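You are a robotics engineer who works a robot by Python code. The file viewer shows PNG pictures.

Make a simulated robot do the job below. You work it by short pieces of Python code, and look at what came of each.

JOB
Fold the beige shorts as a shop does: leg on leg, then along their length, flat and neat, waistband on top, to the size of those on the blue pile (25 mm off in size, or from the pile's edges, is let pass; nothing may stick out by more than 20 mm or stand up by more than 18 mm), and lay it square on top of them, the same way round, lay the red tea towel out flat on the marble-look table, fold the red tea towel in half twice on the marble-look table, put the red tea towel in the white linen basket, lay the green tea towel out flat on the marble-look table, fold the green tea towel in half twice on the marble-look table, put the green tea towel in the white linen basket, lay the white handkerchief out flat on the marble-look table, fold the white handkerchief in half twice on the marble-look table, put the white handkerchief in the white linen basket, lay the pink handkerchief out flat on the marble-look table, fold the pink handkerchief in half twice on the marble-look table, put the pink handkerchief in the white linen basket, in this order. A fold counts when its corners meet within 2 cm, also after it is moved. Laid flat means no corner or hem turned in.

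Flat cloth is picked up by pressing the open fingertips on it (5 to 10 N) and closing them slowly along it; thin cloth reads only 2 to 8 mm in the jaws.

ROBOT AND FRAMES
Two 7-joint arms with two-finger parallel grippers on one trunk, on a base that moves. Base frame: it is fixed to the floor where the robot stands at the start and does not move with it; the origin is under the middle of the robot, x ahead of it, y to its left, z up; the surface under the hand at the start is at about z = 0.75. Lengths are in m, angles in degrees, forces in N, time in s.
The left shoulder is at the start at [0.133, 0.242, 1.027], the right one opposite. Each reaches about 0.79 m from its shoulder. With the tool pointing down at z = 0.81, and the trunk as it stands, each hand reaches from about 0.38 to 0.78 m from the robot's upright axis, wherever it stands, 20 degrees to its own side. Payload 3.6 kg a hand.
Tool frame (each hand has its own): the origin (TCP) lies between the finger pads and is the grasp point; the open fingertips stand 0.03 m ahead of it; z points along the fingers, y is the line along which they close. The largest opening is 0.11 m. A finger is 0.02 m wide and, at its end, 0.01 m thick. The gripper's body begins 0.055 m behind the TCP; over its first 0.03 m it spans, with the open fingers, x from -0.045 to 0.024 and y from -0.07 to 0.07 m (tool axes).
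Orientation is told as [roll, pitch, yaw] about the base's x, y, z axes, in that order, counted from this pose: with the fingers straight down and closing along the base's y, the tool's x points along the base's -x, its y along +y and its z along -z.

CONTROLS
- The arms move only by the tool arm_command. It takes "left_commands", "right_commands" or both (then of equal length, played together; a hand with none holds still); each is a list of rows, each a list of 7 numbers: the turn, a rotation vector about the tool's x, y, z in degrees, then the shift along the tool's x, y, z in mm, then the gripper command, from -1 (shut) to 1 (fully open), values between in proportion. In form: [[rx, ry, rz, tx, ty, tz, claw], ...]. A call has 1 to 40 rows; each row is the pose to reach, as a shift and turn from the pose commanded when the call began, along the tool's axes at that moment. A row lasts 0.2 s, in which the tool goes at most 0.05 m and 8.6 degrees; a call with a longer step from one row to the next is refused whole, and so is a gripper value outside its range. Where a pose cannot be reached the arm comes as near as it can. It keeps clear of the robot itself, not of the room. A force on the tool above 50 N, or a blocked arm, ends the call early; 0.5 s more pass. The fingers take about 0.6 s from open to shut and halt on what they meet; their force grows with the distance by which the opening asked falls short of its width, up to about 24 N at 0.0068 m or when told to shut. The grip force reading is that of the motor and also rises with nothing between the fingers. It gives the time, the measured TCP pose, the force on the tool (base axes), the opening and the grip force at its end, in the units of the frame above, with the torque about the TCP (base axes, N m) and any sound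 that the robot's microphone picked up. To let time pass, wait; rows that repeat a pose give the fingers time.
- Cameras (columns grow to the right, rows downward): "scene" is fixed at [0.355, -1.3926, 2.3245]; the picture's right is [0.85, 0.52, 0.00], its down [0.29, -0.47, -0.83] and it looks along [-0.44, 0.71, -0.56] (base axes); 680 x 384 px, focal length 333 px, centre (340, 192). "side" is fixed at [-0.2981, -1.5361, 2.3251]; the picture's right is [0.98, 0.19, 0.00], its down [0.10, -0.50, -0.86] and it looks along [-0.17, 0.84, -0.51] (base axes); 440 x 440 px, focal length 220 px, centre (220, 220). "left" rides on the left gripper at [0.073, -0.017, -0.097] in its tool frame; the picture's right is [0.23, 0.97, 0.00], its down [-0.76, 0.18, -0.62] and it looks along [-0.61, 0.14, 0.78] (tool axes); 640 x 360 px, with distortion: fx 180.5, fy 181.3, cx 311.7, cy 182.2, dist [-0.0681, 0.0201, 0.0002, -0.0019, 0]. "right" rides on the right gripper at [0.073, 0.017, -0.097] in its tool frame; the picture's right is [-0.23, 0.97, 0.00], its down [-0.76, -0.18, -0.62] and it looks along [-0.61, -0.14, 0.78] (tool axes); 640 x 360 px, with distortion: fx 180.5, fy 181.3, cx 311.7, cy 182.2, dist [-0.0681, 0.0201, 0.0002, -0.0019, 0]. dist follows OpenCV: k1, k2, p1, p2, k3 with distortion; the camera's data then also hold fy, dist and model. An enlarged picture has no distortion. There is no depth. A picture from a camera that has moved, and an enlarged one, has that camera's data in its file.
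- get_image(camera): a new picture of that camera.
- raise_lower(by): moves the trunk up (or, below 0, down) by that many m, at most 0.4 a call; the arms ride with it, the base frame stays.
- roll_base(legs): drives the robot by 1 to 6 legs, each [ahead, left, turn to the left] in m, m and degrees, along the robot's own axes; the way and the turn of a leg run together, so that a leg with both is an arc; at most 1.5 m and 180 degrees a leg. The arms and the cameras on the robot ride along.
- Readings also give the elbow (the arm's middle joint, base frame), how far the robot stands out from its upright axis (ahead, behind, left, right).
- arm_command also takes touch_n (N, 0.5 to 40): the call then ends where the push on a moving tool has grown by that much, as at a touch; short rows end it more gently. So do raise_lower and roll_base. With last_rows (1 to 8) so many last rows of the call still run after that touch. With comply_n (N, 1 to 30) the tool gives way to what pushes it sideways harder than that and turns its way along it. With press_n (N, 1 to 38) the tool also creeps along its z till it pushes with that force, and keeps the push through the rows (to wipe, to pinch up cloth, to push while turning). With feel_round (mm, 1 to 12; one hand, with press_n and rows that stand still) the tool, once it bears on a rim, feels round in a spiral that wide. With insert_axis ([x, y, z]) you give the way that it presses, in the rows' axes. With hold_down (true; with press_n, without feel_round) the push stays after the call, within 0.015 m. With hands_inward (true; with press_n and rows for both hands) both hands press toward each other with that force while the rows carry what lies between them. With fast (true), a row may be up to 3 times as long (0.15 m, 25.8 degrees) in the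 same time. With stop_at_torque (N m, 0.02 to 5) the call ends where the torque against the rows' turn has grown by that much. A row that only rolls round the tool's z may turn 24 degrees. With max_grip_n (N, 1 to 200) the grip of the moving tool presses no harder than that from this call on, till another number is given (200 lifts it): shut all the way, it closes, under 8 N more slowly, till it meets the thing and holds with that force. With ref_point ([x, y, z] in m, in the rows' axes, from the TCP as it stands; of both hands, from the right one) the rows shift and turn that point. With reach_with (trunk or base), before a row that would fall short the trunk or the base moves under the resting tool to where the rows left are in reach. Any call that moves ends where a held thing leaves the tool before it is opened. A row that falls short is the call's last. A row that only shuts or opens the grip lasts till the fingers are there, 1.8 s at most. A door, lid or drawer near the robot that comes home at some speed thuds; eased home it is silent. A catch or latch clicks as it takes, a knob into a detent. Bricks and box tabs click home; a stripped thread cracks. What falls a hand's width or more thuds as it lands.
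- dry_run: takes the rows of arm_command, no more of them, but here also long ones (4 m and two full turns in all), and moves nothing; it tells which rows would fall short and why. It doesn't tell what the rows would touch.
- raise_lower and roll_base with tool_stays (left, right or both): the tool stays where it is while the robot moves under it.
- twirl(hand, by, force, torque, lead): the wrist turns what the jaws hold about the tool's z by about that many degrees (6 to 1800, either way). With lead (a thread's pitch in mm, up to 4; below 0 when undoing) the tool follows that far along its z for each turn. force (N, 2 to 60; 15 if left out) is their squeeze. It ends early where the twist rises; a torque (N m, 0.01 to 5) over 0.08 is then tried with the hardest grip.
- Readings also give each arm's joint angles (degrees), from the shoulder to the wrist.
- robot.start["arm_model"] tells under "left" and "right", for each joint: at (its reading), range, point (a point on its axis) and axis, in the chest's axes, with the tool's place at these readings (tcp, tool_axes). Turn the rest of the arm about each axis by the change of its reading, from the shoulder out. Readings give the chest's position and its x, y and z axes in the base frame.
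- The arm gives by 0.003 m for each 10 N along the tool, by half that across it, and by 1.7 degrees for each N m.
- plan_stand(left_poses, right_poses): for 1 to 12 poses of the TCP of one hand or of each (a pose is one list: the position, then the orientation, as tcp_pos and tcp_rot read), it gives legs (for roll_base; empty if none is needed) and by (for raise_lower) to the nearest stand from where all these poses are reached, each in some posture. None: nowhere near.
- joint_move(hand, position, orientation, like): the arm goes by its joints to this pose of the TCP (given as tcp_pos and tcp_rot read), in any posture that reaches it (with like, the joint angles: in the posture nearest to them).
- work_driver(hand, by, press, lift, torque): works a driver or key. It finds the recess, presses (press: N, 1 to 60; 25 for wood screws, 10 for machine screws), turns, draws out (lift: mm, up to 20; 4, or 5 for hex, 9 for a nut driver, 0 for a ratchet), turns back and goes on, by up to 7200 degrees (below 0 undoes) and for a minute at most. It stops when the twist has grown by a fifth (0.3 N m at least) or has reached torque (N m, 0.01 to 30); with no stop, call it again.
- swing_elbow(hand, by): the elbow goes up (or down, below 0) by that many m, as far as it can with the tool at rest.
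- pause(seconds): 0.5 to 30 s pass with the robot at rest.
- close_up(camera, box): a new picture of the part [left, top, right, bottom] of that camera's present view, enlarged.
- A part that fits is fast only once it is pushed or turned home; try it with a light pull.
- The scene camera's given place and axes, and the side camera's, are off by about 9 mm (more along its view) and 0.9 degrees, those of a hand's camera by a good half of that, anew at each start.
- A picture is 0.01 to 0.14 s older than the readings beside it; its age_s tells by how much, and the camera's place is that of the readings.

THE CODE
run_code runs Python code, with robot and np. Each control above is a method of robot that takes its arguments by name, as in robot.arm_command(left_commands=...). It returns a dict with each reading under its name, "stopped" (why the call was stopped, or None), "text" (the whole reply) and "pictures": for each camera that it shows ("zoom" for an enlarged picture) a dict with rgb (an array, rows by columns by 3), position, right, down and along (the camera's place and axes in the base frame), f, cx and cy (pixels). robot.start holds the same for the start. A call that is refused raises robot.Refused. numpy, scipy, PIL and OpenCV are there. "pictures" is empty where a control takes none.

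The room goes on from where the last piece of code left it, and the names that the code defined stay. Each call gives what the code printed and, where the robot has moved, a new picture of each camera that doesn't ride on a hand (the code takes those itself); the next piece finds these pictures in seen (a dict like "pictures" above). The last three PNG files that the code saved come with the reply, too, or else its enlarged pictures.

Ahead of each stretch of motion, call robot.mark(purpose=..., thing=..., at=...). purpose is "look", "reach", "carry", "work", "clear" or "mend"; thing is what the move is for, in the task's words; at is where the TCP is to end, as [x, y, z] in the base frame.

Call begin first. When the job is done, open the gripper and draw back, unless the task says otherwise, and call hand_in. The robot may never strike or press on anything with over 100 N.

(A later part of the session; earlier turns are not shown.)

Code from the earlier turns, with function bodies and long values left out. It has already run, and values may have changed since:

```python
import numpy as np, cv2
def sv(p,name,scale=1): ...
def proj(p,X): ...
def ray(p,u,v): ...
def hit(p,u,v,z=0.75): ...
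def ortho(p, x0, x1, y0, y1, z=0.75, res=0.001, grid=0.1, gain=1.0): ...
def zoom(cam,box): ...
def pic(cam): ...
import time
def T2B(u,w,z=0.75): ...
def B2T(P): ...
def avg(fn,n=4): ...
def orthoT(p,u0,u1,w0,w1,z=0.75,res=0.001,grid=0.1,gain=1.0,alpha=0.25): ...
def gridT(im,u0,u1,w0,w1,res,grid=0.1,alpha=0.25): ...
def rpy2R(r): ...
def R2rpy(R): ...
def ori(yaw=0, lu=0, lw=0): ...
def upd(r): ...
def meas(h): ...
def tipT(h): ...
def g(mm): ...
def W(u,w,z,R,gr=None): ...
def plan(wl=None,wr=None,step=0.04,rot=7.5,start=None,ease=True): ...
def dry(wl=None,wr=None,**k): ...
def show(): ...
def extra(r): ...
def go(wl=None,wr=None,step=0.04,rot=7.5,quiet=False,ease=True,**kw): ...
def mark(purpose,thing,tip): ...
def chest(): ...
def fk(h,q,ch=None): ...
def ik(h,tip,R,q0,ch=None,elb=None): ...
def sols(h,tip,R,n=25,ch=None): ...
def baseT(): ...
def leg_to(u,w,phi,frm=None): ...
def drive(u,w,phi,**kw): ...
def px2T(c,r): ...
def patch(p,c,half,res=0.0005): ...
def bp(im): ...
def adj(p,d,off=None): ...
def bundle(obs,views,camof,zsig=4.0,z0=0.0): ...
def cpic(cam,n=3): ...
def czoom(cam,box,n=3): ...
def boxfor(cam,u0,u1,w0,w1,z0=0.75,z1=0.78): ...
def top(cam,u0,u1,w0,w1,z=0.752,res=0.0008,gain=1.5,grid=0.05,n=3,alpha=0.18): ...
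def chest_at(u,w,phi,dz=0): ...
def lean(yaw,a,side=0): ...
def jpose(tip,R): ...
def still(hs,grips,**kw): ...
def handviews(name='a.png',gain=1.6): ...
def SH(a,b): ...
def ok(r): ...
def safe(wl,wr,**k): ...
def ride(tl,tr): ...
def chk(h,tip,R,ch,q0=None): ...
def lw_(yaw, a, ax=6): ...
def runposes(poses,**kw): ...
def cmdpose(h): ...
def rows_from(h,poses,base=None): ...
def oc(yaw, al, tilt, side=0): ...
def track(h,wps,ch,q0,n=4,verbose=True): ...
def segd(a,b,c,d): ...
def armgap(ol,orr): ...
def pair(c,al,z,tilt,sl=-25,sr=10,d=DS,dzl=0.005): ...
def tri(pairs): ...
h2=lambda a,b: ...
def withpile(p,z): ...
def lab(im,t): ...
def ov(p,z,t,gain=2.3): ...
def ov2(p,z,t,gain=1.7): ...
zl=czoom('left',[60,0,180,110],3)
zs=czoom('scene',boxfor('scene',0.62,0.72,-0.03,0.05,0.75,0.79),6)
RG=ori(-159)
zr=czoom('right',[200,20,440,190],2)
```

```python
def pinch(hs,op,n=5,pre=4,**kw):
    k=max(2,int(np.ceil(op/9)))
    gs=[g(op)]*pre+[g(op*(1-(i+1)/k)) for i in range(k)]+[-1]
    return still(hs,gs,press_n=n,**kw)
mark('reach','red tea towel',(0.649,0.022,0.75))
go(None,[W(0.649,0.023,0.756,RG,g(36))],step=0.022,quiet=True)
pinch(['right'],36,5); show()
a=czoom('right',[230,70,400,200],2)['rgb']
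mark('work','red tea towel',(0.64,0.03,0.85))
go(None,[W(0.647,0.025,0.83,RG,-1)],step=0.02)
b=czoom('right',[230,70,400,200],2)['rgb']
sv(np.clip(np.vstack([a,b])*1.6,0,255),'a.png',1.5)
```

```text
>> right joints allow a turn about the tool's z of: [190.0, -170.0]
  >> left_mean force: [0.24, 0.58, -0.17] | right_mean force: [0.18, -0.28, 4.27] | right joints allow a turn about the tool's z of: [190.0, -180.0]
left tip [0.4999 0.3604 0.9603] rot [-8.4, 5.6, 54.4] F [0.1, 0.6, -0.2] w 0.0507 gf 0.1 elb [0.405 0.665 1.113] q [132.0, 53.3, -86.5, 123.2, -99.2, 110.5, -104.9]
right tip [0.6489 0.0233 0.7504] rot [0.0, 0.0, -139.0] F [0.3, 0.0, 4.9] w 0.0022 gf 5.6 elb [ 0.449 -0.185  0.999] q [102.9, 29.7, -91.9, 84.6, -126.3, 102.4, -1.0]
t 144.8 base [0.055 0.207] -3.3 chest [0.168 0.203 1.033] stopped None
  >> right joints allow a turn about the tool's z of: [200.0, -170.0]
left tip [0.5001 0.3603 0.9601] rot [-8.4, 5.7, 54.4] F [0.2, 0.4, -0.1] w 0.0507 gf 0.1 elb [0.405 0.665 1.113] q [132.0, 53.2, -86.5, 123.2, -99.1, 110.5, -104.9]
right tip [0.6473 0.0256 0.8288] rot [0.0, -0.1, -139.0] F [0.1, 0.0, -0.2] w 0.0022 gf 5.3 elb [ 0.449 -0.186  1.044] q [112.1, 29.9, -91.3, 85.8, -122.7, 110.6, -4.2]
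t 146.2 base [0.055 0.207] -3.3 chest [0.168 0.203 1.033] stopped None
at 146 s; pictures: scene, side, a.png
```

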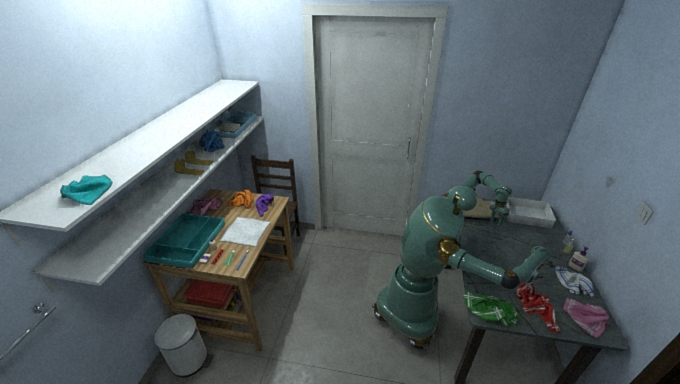

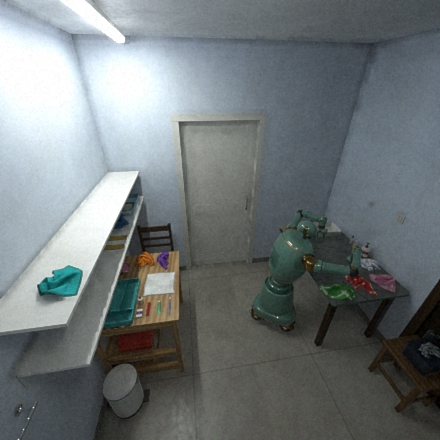

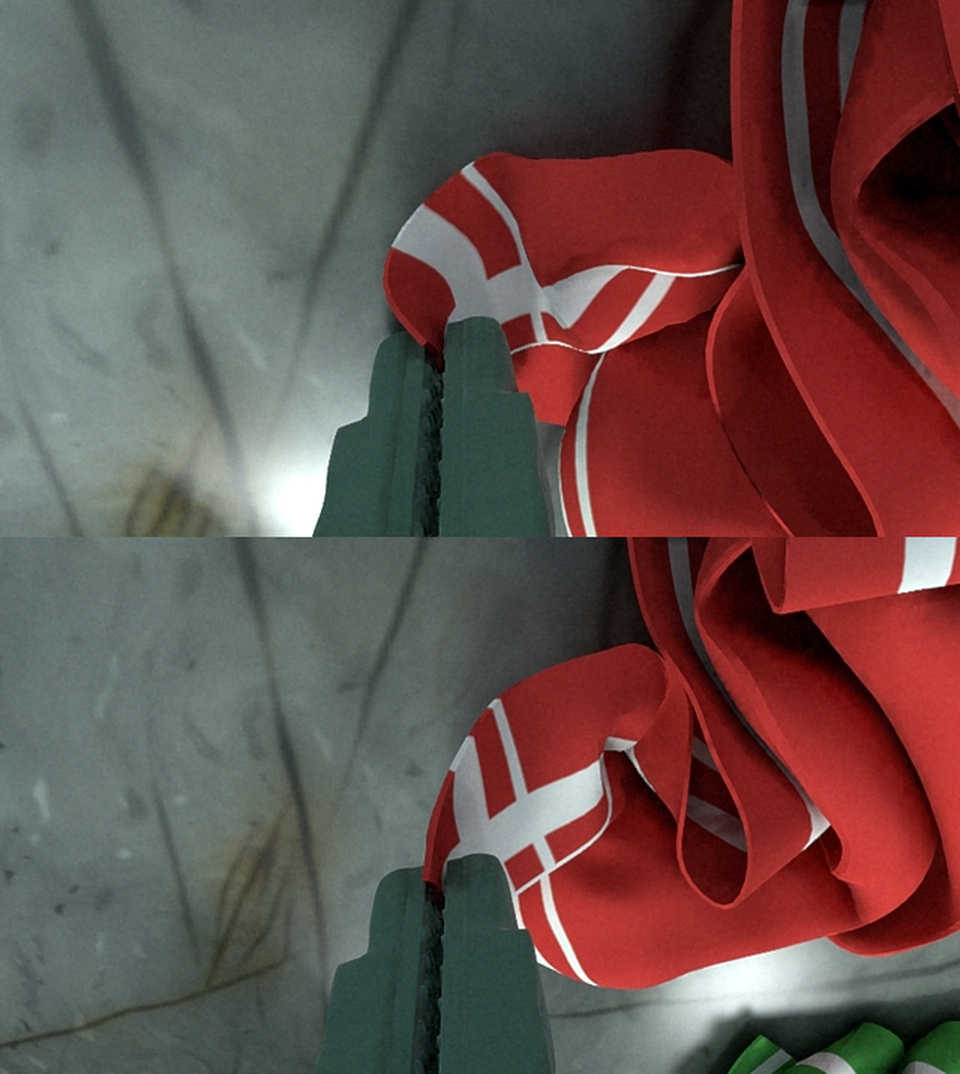

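```python
def pinch(hs,op,n=5,pre=4,**kw):
    gs=[g(op)]*pre+[g(x) for x in np.linspace(op,13,max(2,int(np.ceil((op-13)/10))+1))[1:]]+[-1]
    return still(hs,gs,press_n=n,**kw)
wr=[W(0.645,0.04,1.0,ori(-159,12,12),-1),W(0.62,0.13,1.27,ori(-159,40,45),-1)]
wl=[W(0.50,0.40,0.96,ori(20,5,-25),g(50)),W(0.50,0.42,0.97,ori(-10,15,-50),g(50))]
mark('work','red tea towel',(0.62,0.13,1.27))
safe(wl,wr,step=0.03)
def look3(u0,u1,w0,w1,z0,z1,n=1,gain=1.5):
    global PS,PD
    PS=czoom('scene',boxfor('scene',u0,u1,w0,w1,z0,z1),n); PD=czoom('side',boxfor('side',u0,u1,w0,w1,z0,z1),n)
    sv(np.clip(PS['rgb']*gain,0,255),'a.png',2); sv(np.clip(PD['rgb']*gain,0,255),'b.png',2)
look3(0.55,0.72,0.0,0.22,0.75,1.3)
Ll=cpic('left',1); sv(np.clip(Ll['rgb']*1.5,0,255),'c.png',2)
```

```text
dry 17 rows: every row is in reach
  >> left joints allow a turn about the tool's z of: [0.0, -340.0] | right joints allow a turn about the tool's z of: [180.0, -190.0]
left tip [0.4999 0.4192 0.9706] rot [-48.7, -20.5, 19.6] F [1.5, 0.7, -0.9] w 0.0507 gf 0.1 elb [0.227 0.755 1.034] q [117.9, 93.4, -81.6, 132.0, -69.9, 69.1, -170.1]
right tip [0.6175 0.1286 1.2704] rot [-39.0, 50.4, -158.0] F [-0.1, -0.2, -0.5] w 0.0022 gf 5.7 elb [ 0.415 -0.186  1.159] q [132.4, 29.3, -52.1, 87.2, -114.1, 96.5, 15.8]
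t 150.3 base [0.055 0.207] -3.3 chest [0.168 0.203 1.034] stopped None
at 153 s; pictures: scene, side, a.png, b.png, c.png
```

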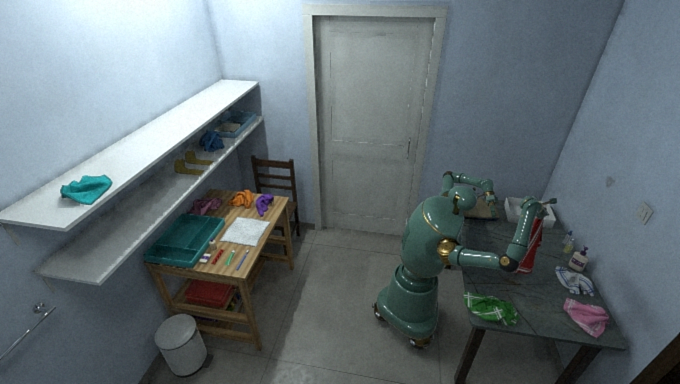

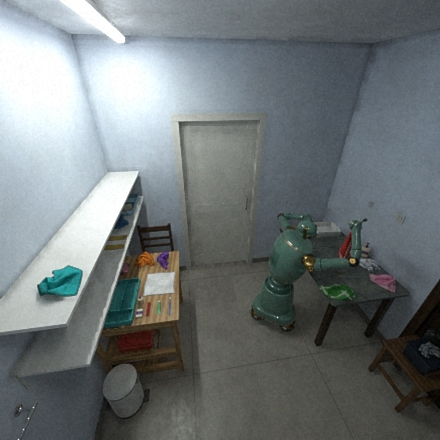

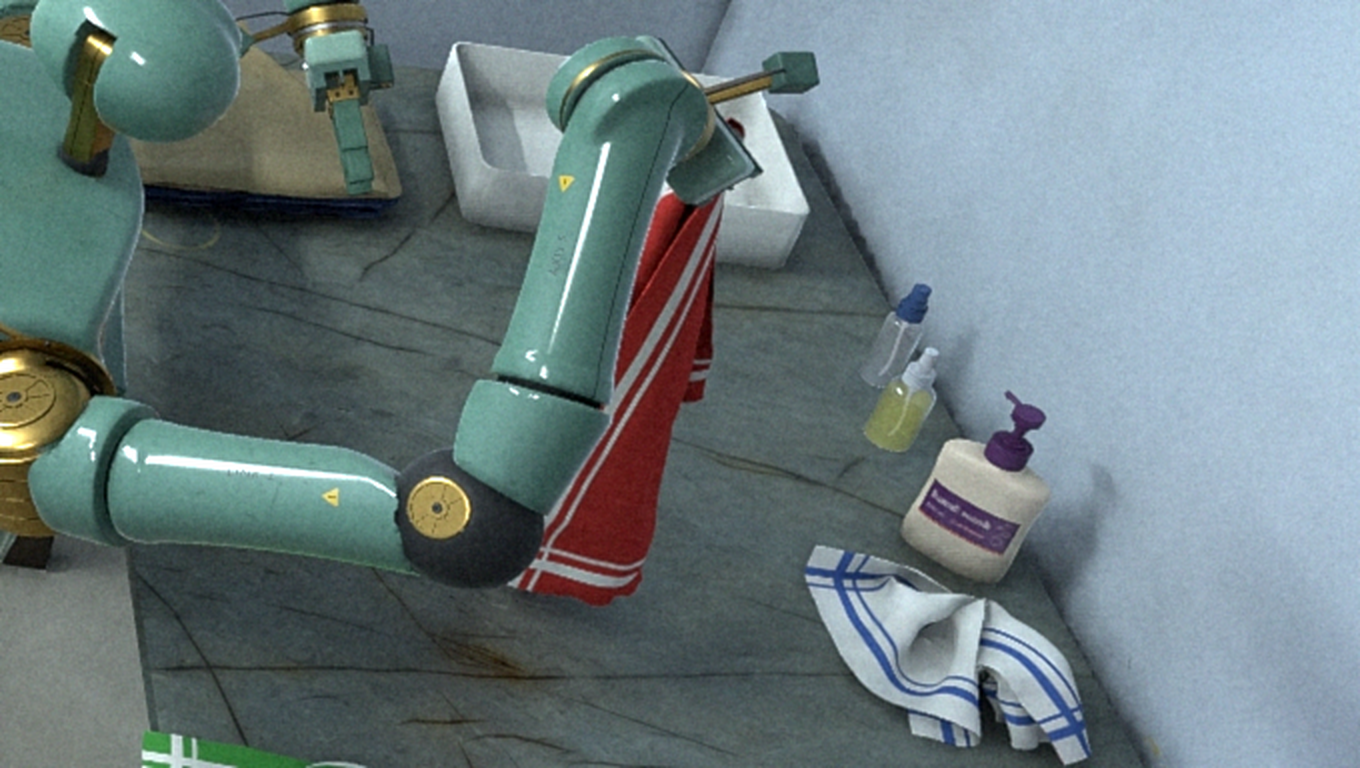

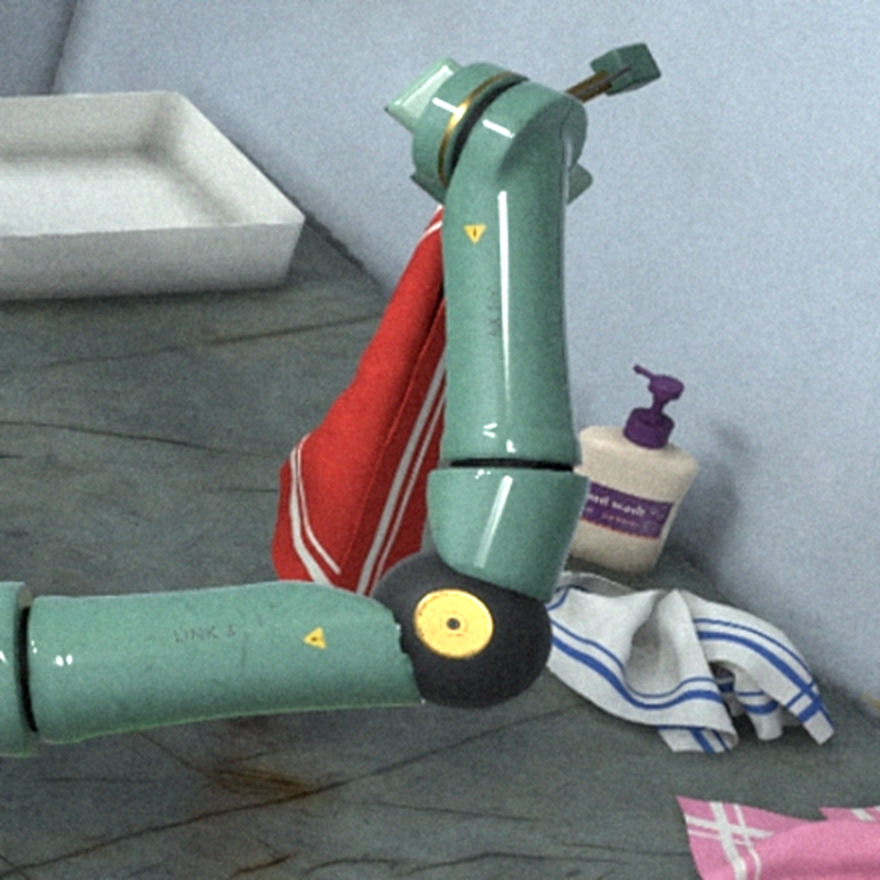

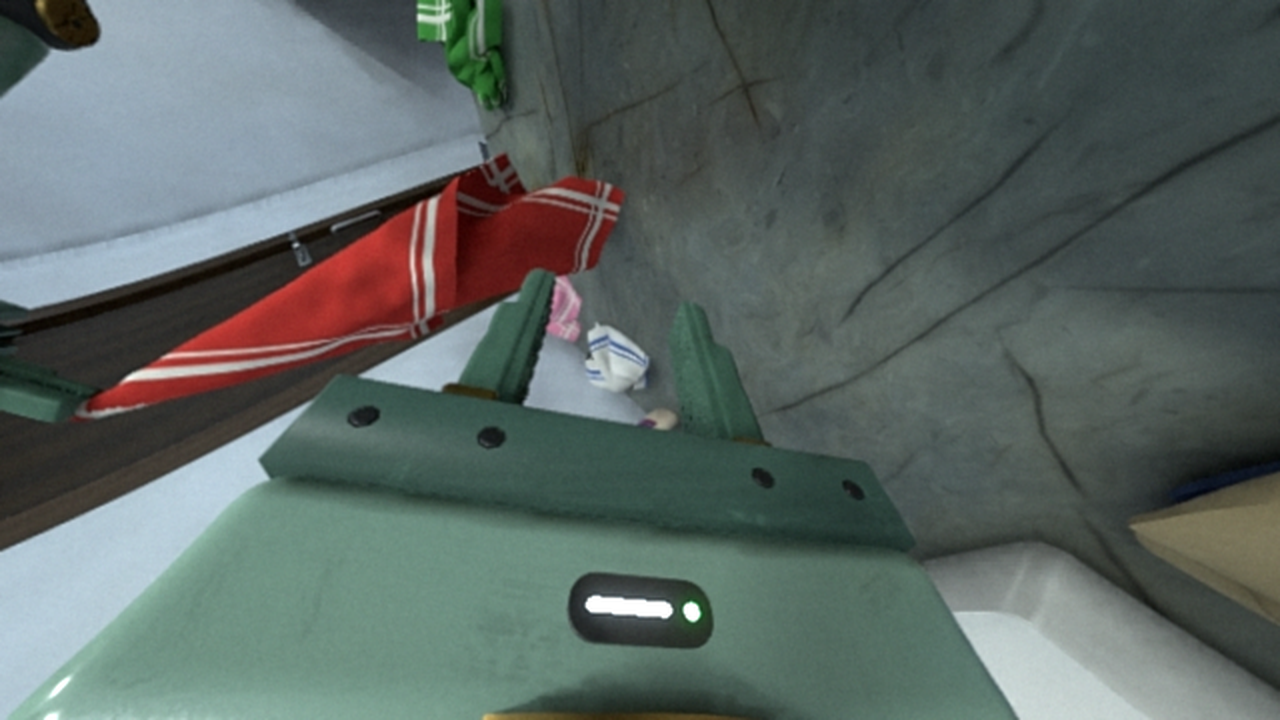

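```python
zl=czoom('left',[180,60,330,190],1); sv(np.clip(zl['rgb']*1.6,0,255),'c.png',2)
Rr=cpic('right',1); sv(np.clip(Rr['rgb']*1.5,0,255),'b.png',2)
PS=czoom('scene',boxfor('scene',0.52,0.72,0.05,0.2,0.8,1.05),1); sv(np.clip(PS['rgb']*1.6,0,255),'a.png',2)
print(B2T(zl['position']))
```

```text
[0.39304422 0.50672792 1.0357183 ]
at 154 s; pictures: c.png, b.png, a.png
```

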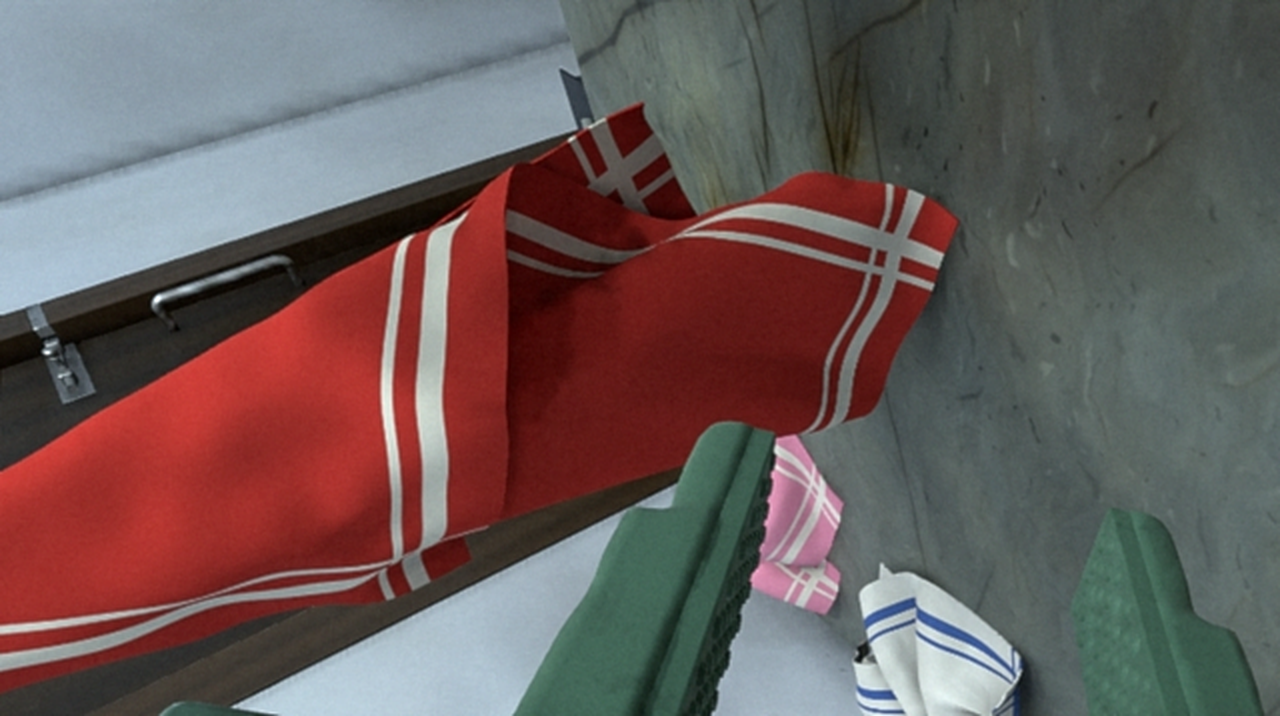

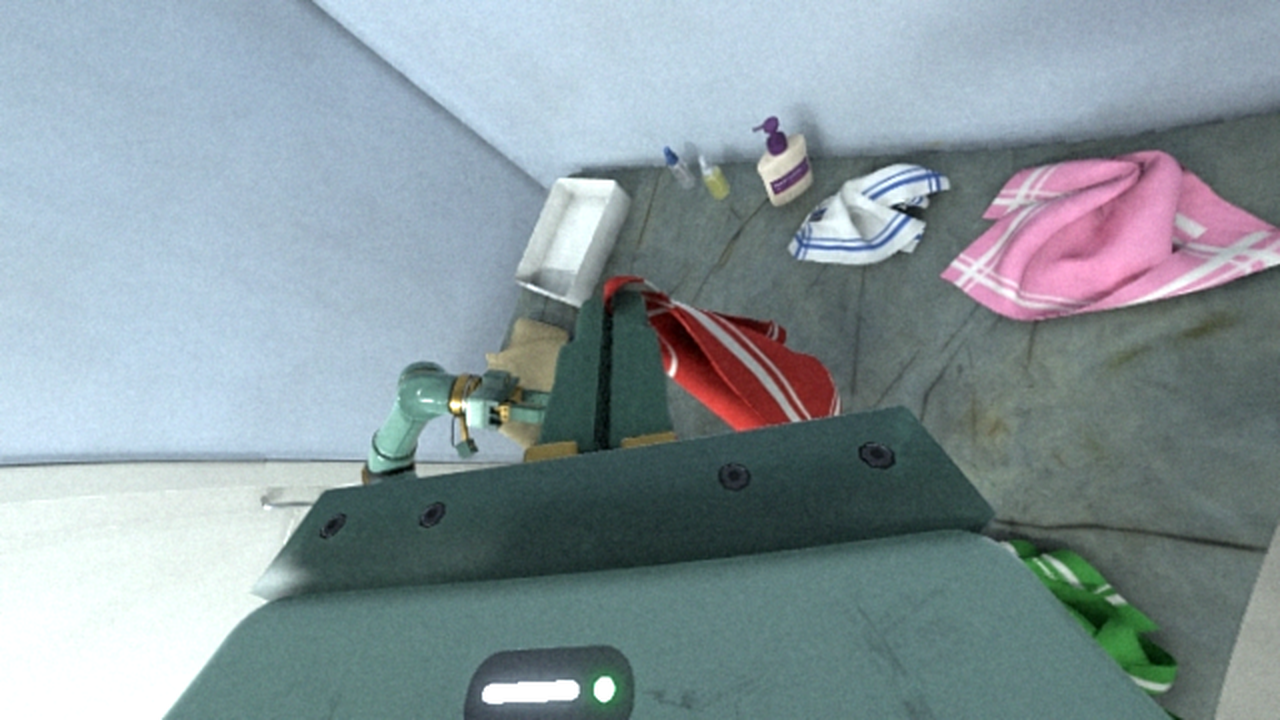

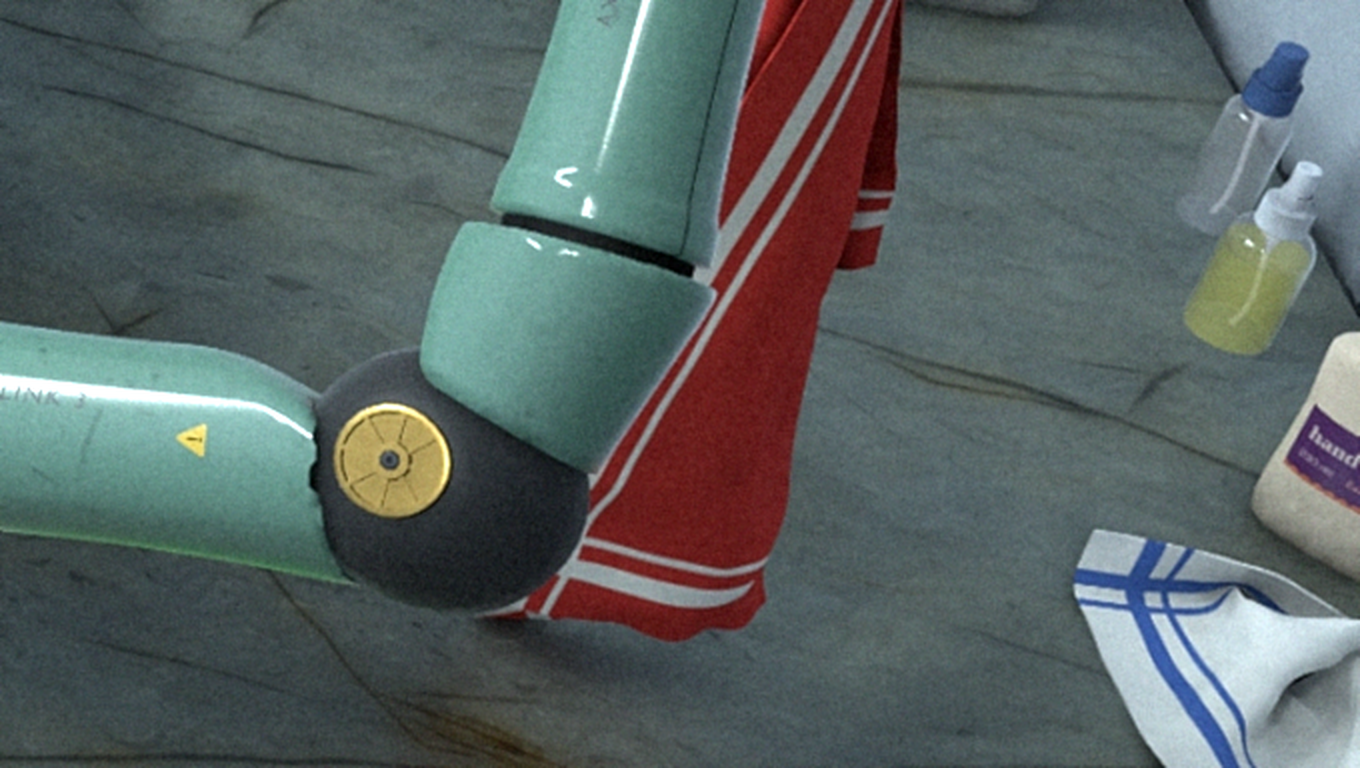

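```python
for nm,a,b in[('tip',(470,560),(877,265)),('thick',(420,585),(888,217)),('thin',(388,600),(893,193))]: print(nm,tri([(zl,h2(*a)),(PS,h2(*b))]))
wr=[W(0.60,0.17,1.285,ori(-85,35,40),-1)]
wl=[W(0.57,0.37,1.02,ori(90,0,-80),g(45))]
mark('reach','red tea towel',(0.57,0.37,1.02))
safe(wl,wr,step=0.03,rot=6)
time.sleep(1.5)
look3(0.52,0.70,0.08,0.3,0.85,1.15)
Ll=cpic('left',1); sv(np.clip(Ll['rgb']*1.5,0,255),'c.png',2)
```

```text
tip (array([0.6878, 0.1279, 1.0106]), array([2.8, 2.8]))
thick (array([0.6854, 0.1316, 1.0338]), array([2.4, 2.4]))
thin (array([0.6838, 0.1325, 1.047 ]), array([3.2, 3.2]))
dry 20 rows: every row is in reach
  >> left joints allow a turn about the tool's z of: [80.0, -280.0] | right joints allow a turn about the tool's z of: [250.0, -110.0]
left tip [0.5703 0.3714 1.0203] rot [-0.1, 80.2, 109.8] F [2.6, 0.1, -1.7] w 0.0447 gf 0.1 elb [0.321 0.733 1.033] q [110.4, 75.9, -86.6, 108.4, -31.1, 65.6, -95.1]
right tip [0.6005 0.1688 1.2847] rot [44.0, 33.4, -50.9] F [-0.1, -0.2, -0.4] w 0.0022 gf 5.8 elb [ 0.401 -0.15   1.211] q [144.0, 22.8, -62.9, 77.5, -106.7, 98.8, -59.0]
t 158.9 base [0.055 0.207] -3.3 chest [0.168 0.203 1.034] stopped None
at 162 s; pictures: scene, side, a.png, b.png, c.png
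```

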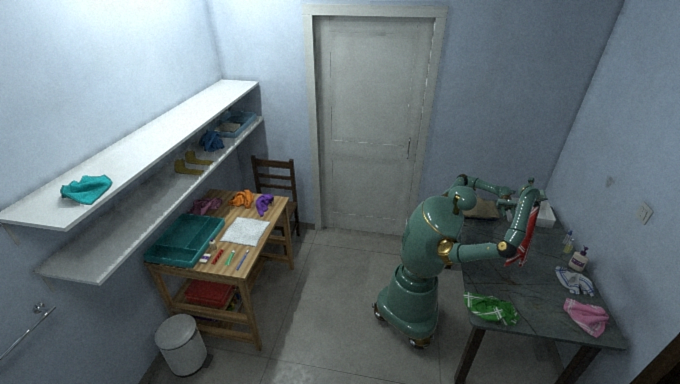

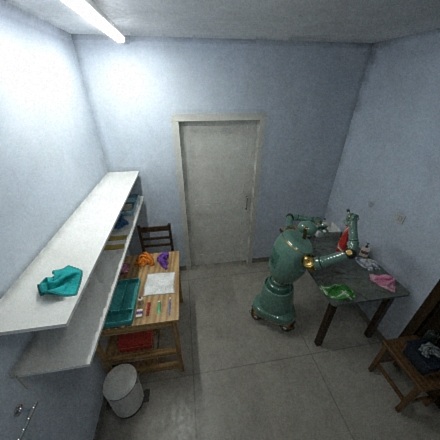

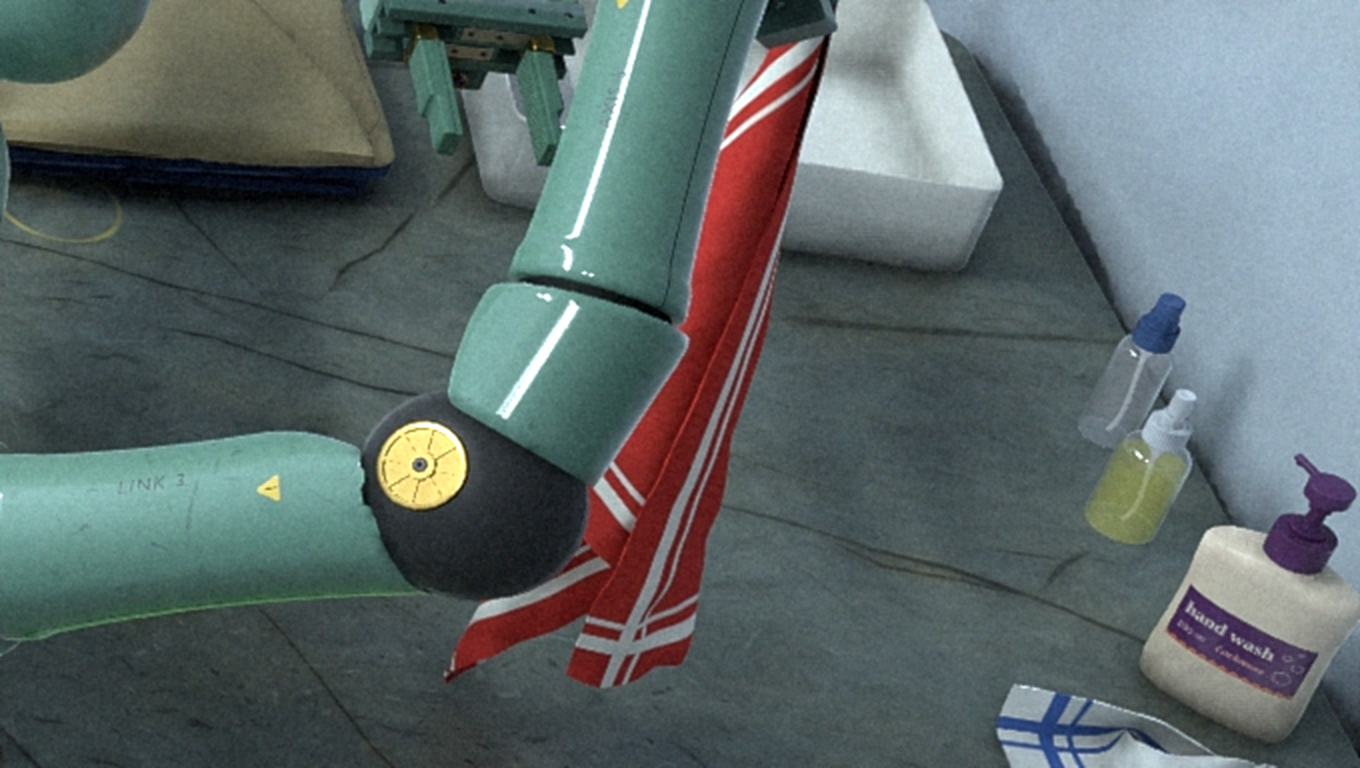

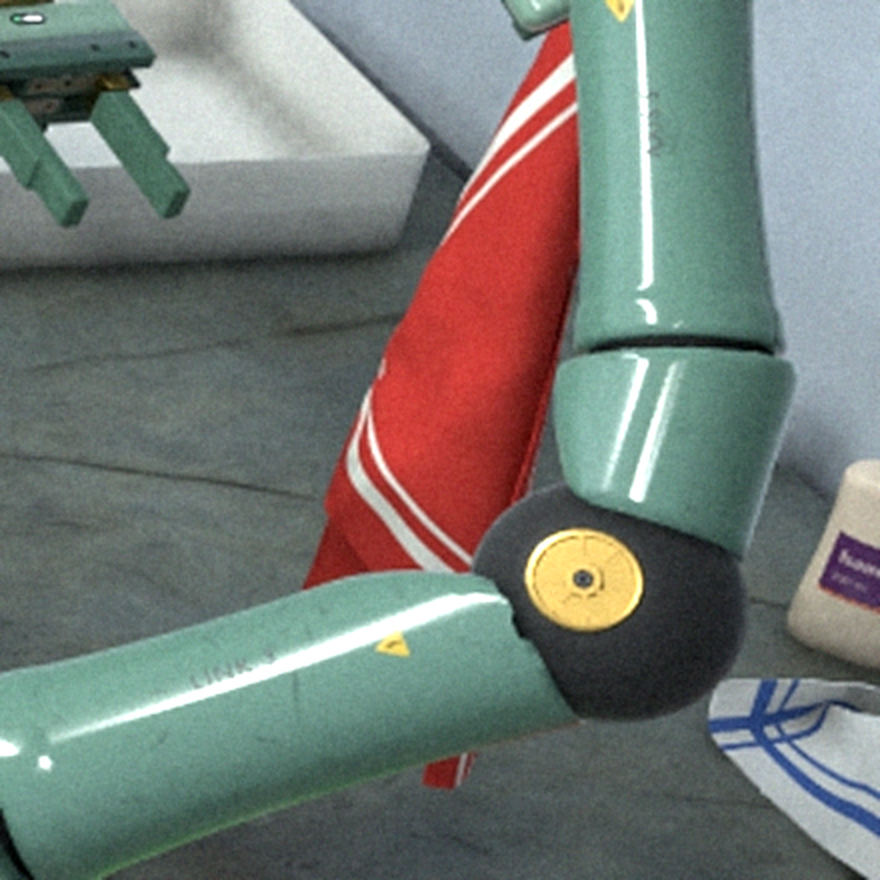

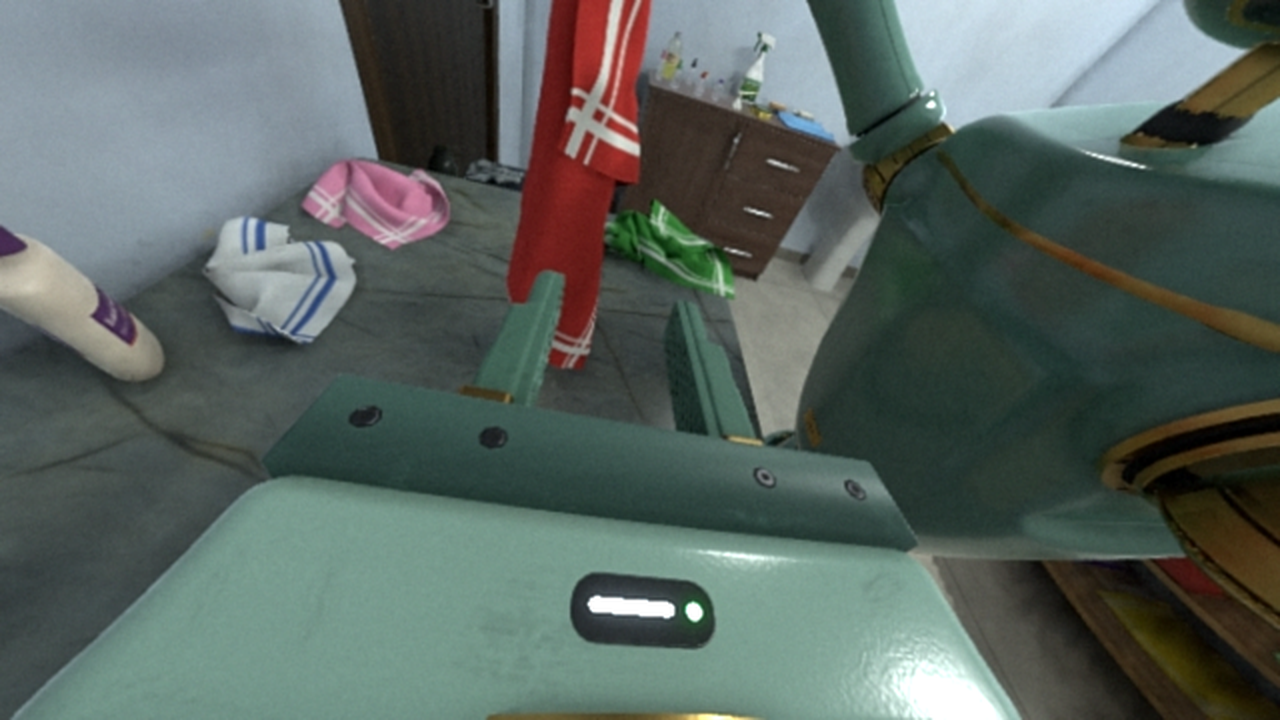

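```python
zl=czoom('left',[255,20,345,110],1); sv(np.clip(zl['rgb']*1.6,0,255),'c.png',2)
Rr=cpic('right',1); sv(np.clip(Rr['rgb']*1.5,0,255),'b.png',2)
print(B2T(zl['position']),B2T(Rr['position']))
```

```text
[0.58363125 0.48532411 1.11677859] [0.52784245 0.14804384 1.41088018]
at 162 s; pictures: c.png, b.png
```

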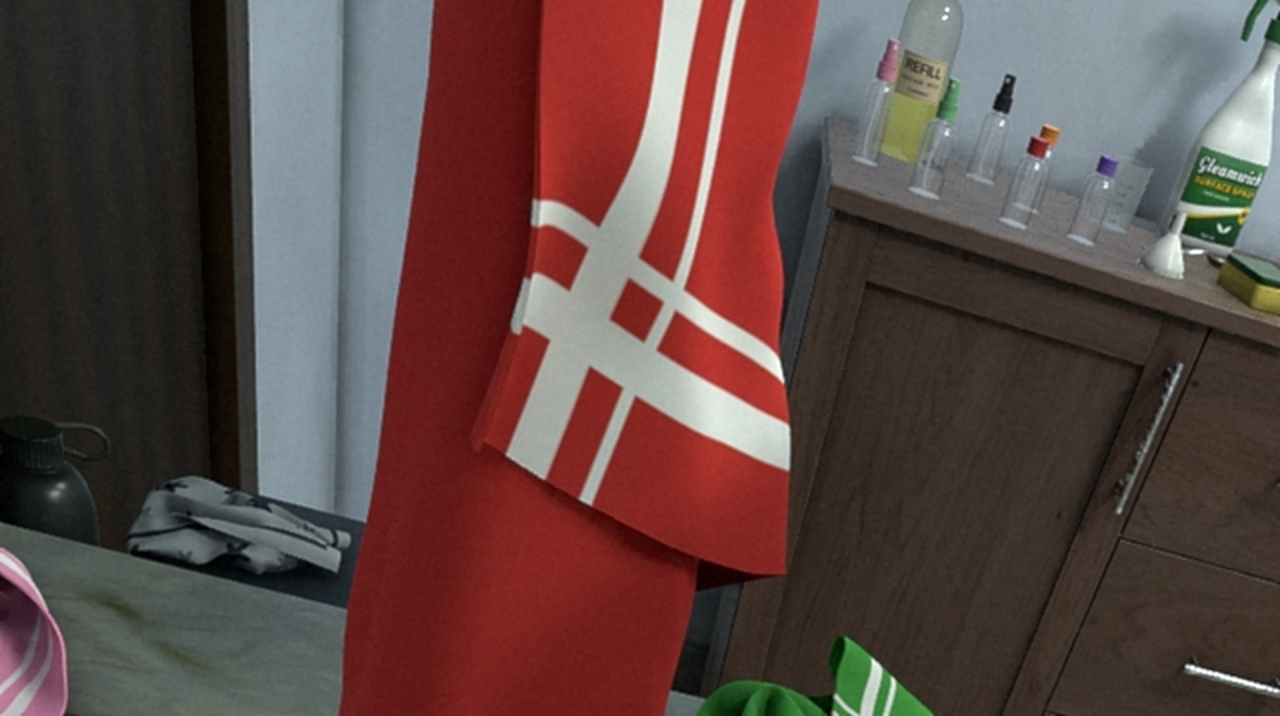

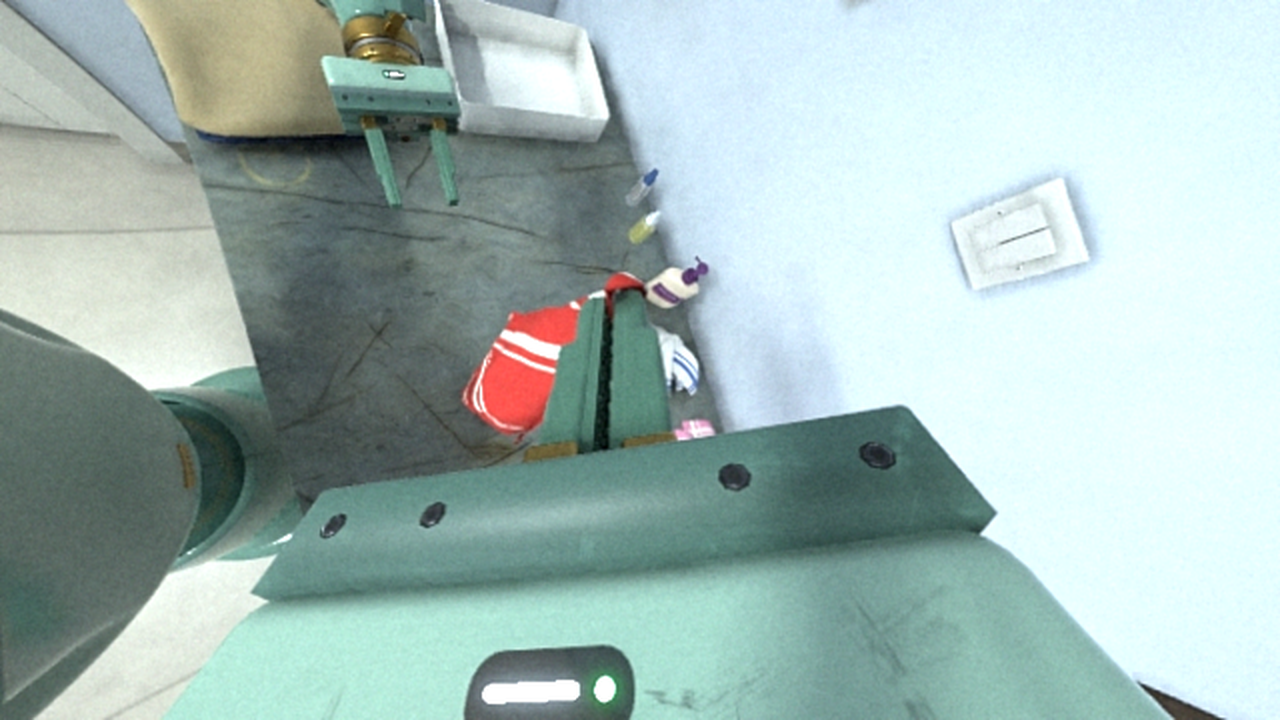

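```python
zr=czoom('right',[220,130,320,225],1); sv(np.clip(zr['rgb']*1.1,0,255),'b.png',2)
print(tri([(zl,h2(478,448)),(Rr,h2(512,314))]))
for nm,a in[('tip',(478,448)),('cross',(578,335)),('thickend',(528,465)),('thinend',(587,502)),('far',(785,572))]:
    d=ray(zl,*h2(*a)); print(nm,[np.round(B2T(zl['position']+d*s),3) for s in(0.24,0.26,0.28,0.30)],[np.round(proj(zr,zl['position']+d*s)*2) for s in(0.24,0.26,0.28,0.30)])
```

```text
(array([0.6161, 0.2363, 1.0303]), array([2.5, 2.5]))
tip [array([0.611, 0.26 , 1.038]), array([0.613, 0.241, 1.032]), array([0.615, 0.223, 1.025]), array([0.618, 0.204, 1.018])] [array([490., 123.]), array([515., 192.]), array([539., 260.]), array([562., 325.])]
cross [array([0.599, 0.254, 1.055]), array([0.6  , 0.235, 1.049]), array([0.601, 0.215, 1.044]), array([0.603, 0.196, 1.039])] [array([459., 133.]), array([483., 208.]), array([507., 280.]), array([530., 351.])]
thickend [array([0.603, 0.26 , 1.037]), array([0.605, 0.241, 1.031]), array([0.606, 0.222, 1.024]), array([0.608, 0.203, 1.018])] [array([462., 130.]), array([485., 201.]), array([508., 270.]), array([530., 336.])]
thinend [array([0.593, 0.26 , 1.035]), array([0.594, 0.241, 1.028]), array([0.595, 0.222, 1.021]), array([0.596, 0.204, 1.014])] [array([424., 138.]), array([445., 210.]), array([466., 280.]), array([486., 347.])]
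far [array([0.561, 0.262, 1.033]), array([0.559, 0.243, 1.026]), array([0.557, 0.224, 1.019]), array([0.555, 0.206, 1.012])] [array([294., 157.]), array([307., 233.]), array([320., 307.]), array([333., 379.])]
at 162 s; pictures: b.png
```

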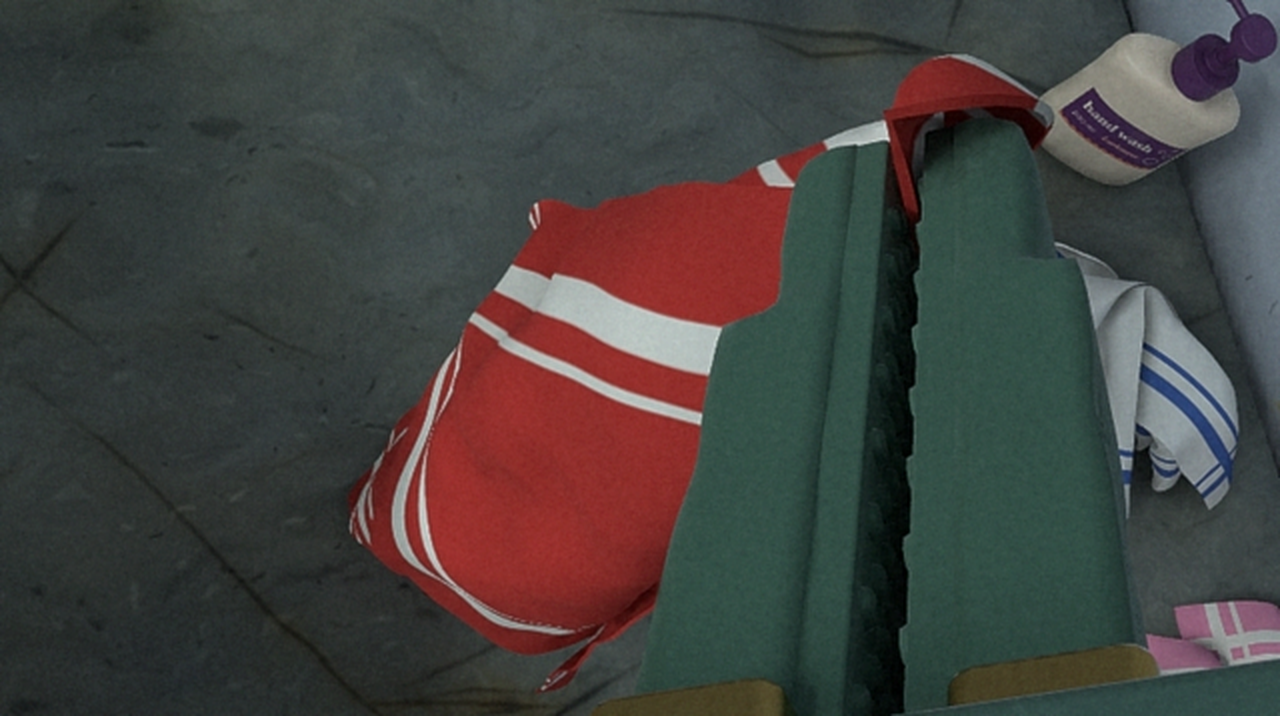

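```python
RH=ori(90,0,-86)
mark('reach','red tea towel',(0.612,0.217,1.038))
safe([W(0.612,0.262,1.039,RH,g(30))],None,step=0.03)
zl=czoom('left',[240,60,380,200],1); zr=czoom('right',[210,110,330,215],1)
sv(np.vstack([np.clip(zl['rgb']*1.6,0,255),zr['rgb']]),'c.png',1.6)
```

```text
dry 5 rows: every row is in reach
  >> left joints allow a turn about the tool's z of: [100.0, -310.0]
left tip [0.6124 0.261  1.0389] rot [-1.9, 86.1, 108.2] F [2.5, 0.0, -2.3] w 0.0316 gf 0.0 elb [0.404 0.681 1.031] q [108.6, 57.9, -85.5, 104.4, -22.4, 47.6, -91.2]
right tip [0.6007 0.1693 1.2845] rot [44.0, 33.5, -50.9] F [-0.1, -0.2, -0.5] w 0.0022 gf 5.3 elb [ 0.401 -0.15   1.212] q [143.8, 22.8, -62.9, 77.7, -106.7, 98.6, -58.9]
t 163.3 base [0.055 0.207] -3.3 chest [0.167 0.203 1.034] stopped None
at 164 s; pictures: scene, side, c.png
```

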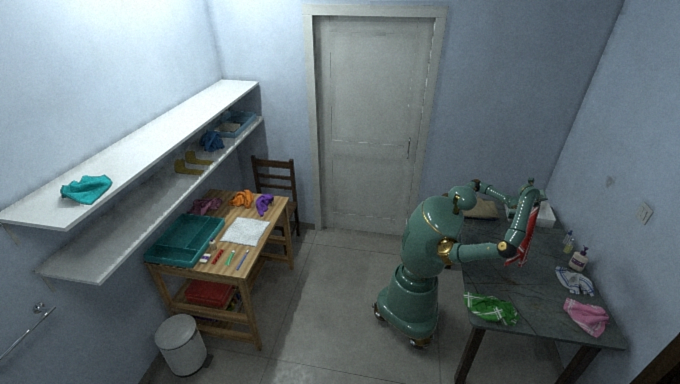

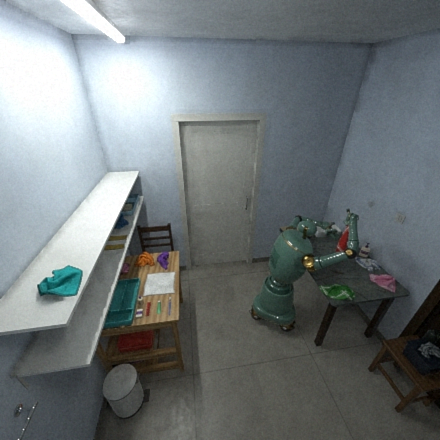

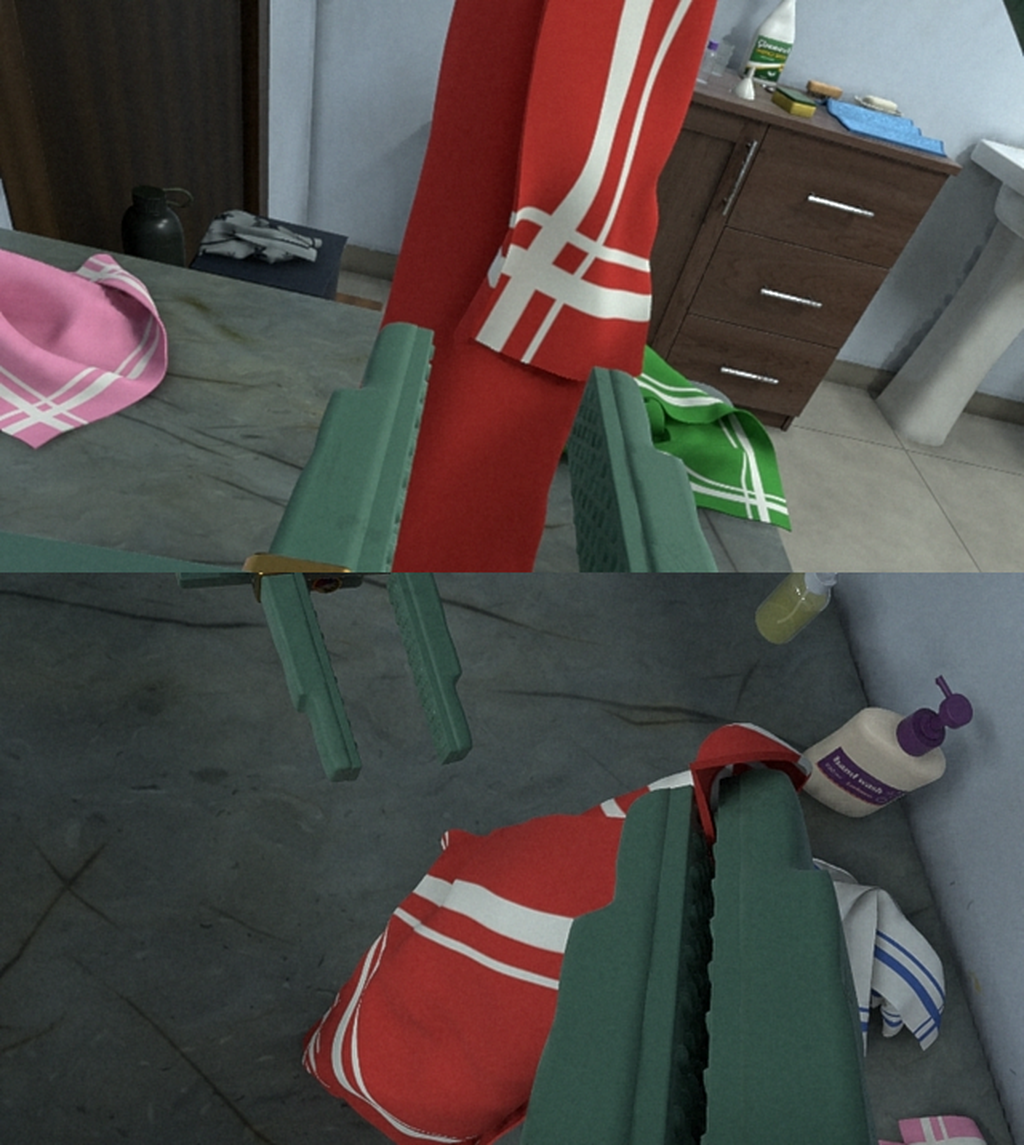

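```python
print(tri([(zl,(458/1.6,338/1.6)),(zr,(446/1.6,(832-573)/1.6))]))
go([W(0.6125,0.217,1.036,RH,g(30))],None,step=0.015,quiet=True)
a=czoom('left',[240,60,380,200],1)['rgb']
still(['left'],[g(14),-1]); show()
b=czoom('left',[240,60,380,200],1)['rgb']
sv(np.clip(np.vstack([a,b])*1.6,0,255),'c.png',1.6)
```

```text
(array([0.6195, 0.2349, 1.0367]), array([0.6, 0.6]))
  >> left joints allow a turn about the tool's z of: [110.0, -310.0]
  >> left_mean force: [2.55, -0.11, -2.18] | right_mean force: [-0.03, -0.07, -0.42] | left joints allow a turn about the tool's z of: [110.0, -310.0]
left tip [0.6124 0.2162 1.0351] rot [0.6, 85.9, 110.7] F [2.6, 0.0, -2.3] w 0.0018 gf 24.3 elb [0.427 0.659 1.035] q [110.4, 52.1, -88.1, 105.0, -20.1, 39.8, -88.8]
right tip [0.6007 0.1691 1.2845] rot [44.0, 33.5, -50.9] F [0.0, 0.0, -0.4] w 0.0022 gf 5.5 elb [ 0.401 -0.149  1.211] q [144.0, 22.8, -62.9, 77.5, -106.7, 98.7, -59.0]
t 166.2 base [0.055 0.207] -3.3 chest [0.168 0.203 1.033] stopped None
at 167 s; pictures: scene, side, c.png
```

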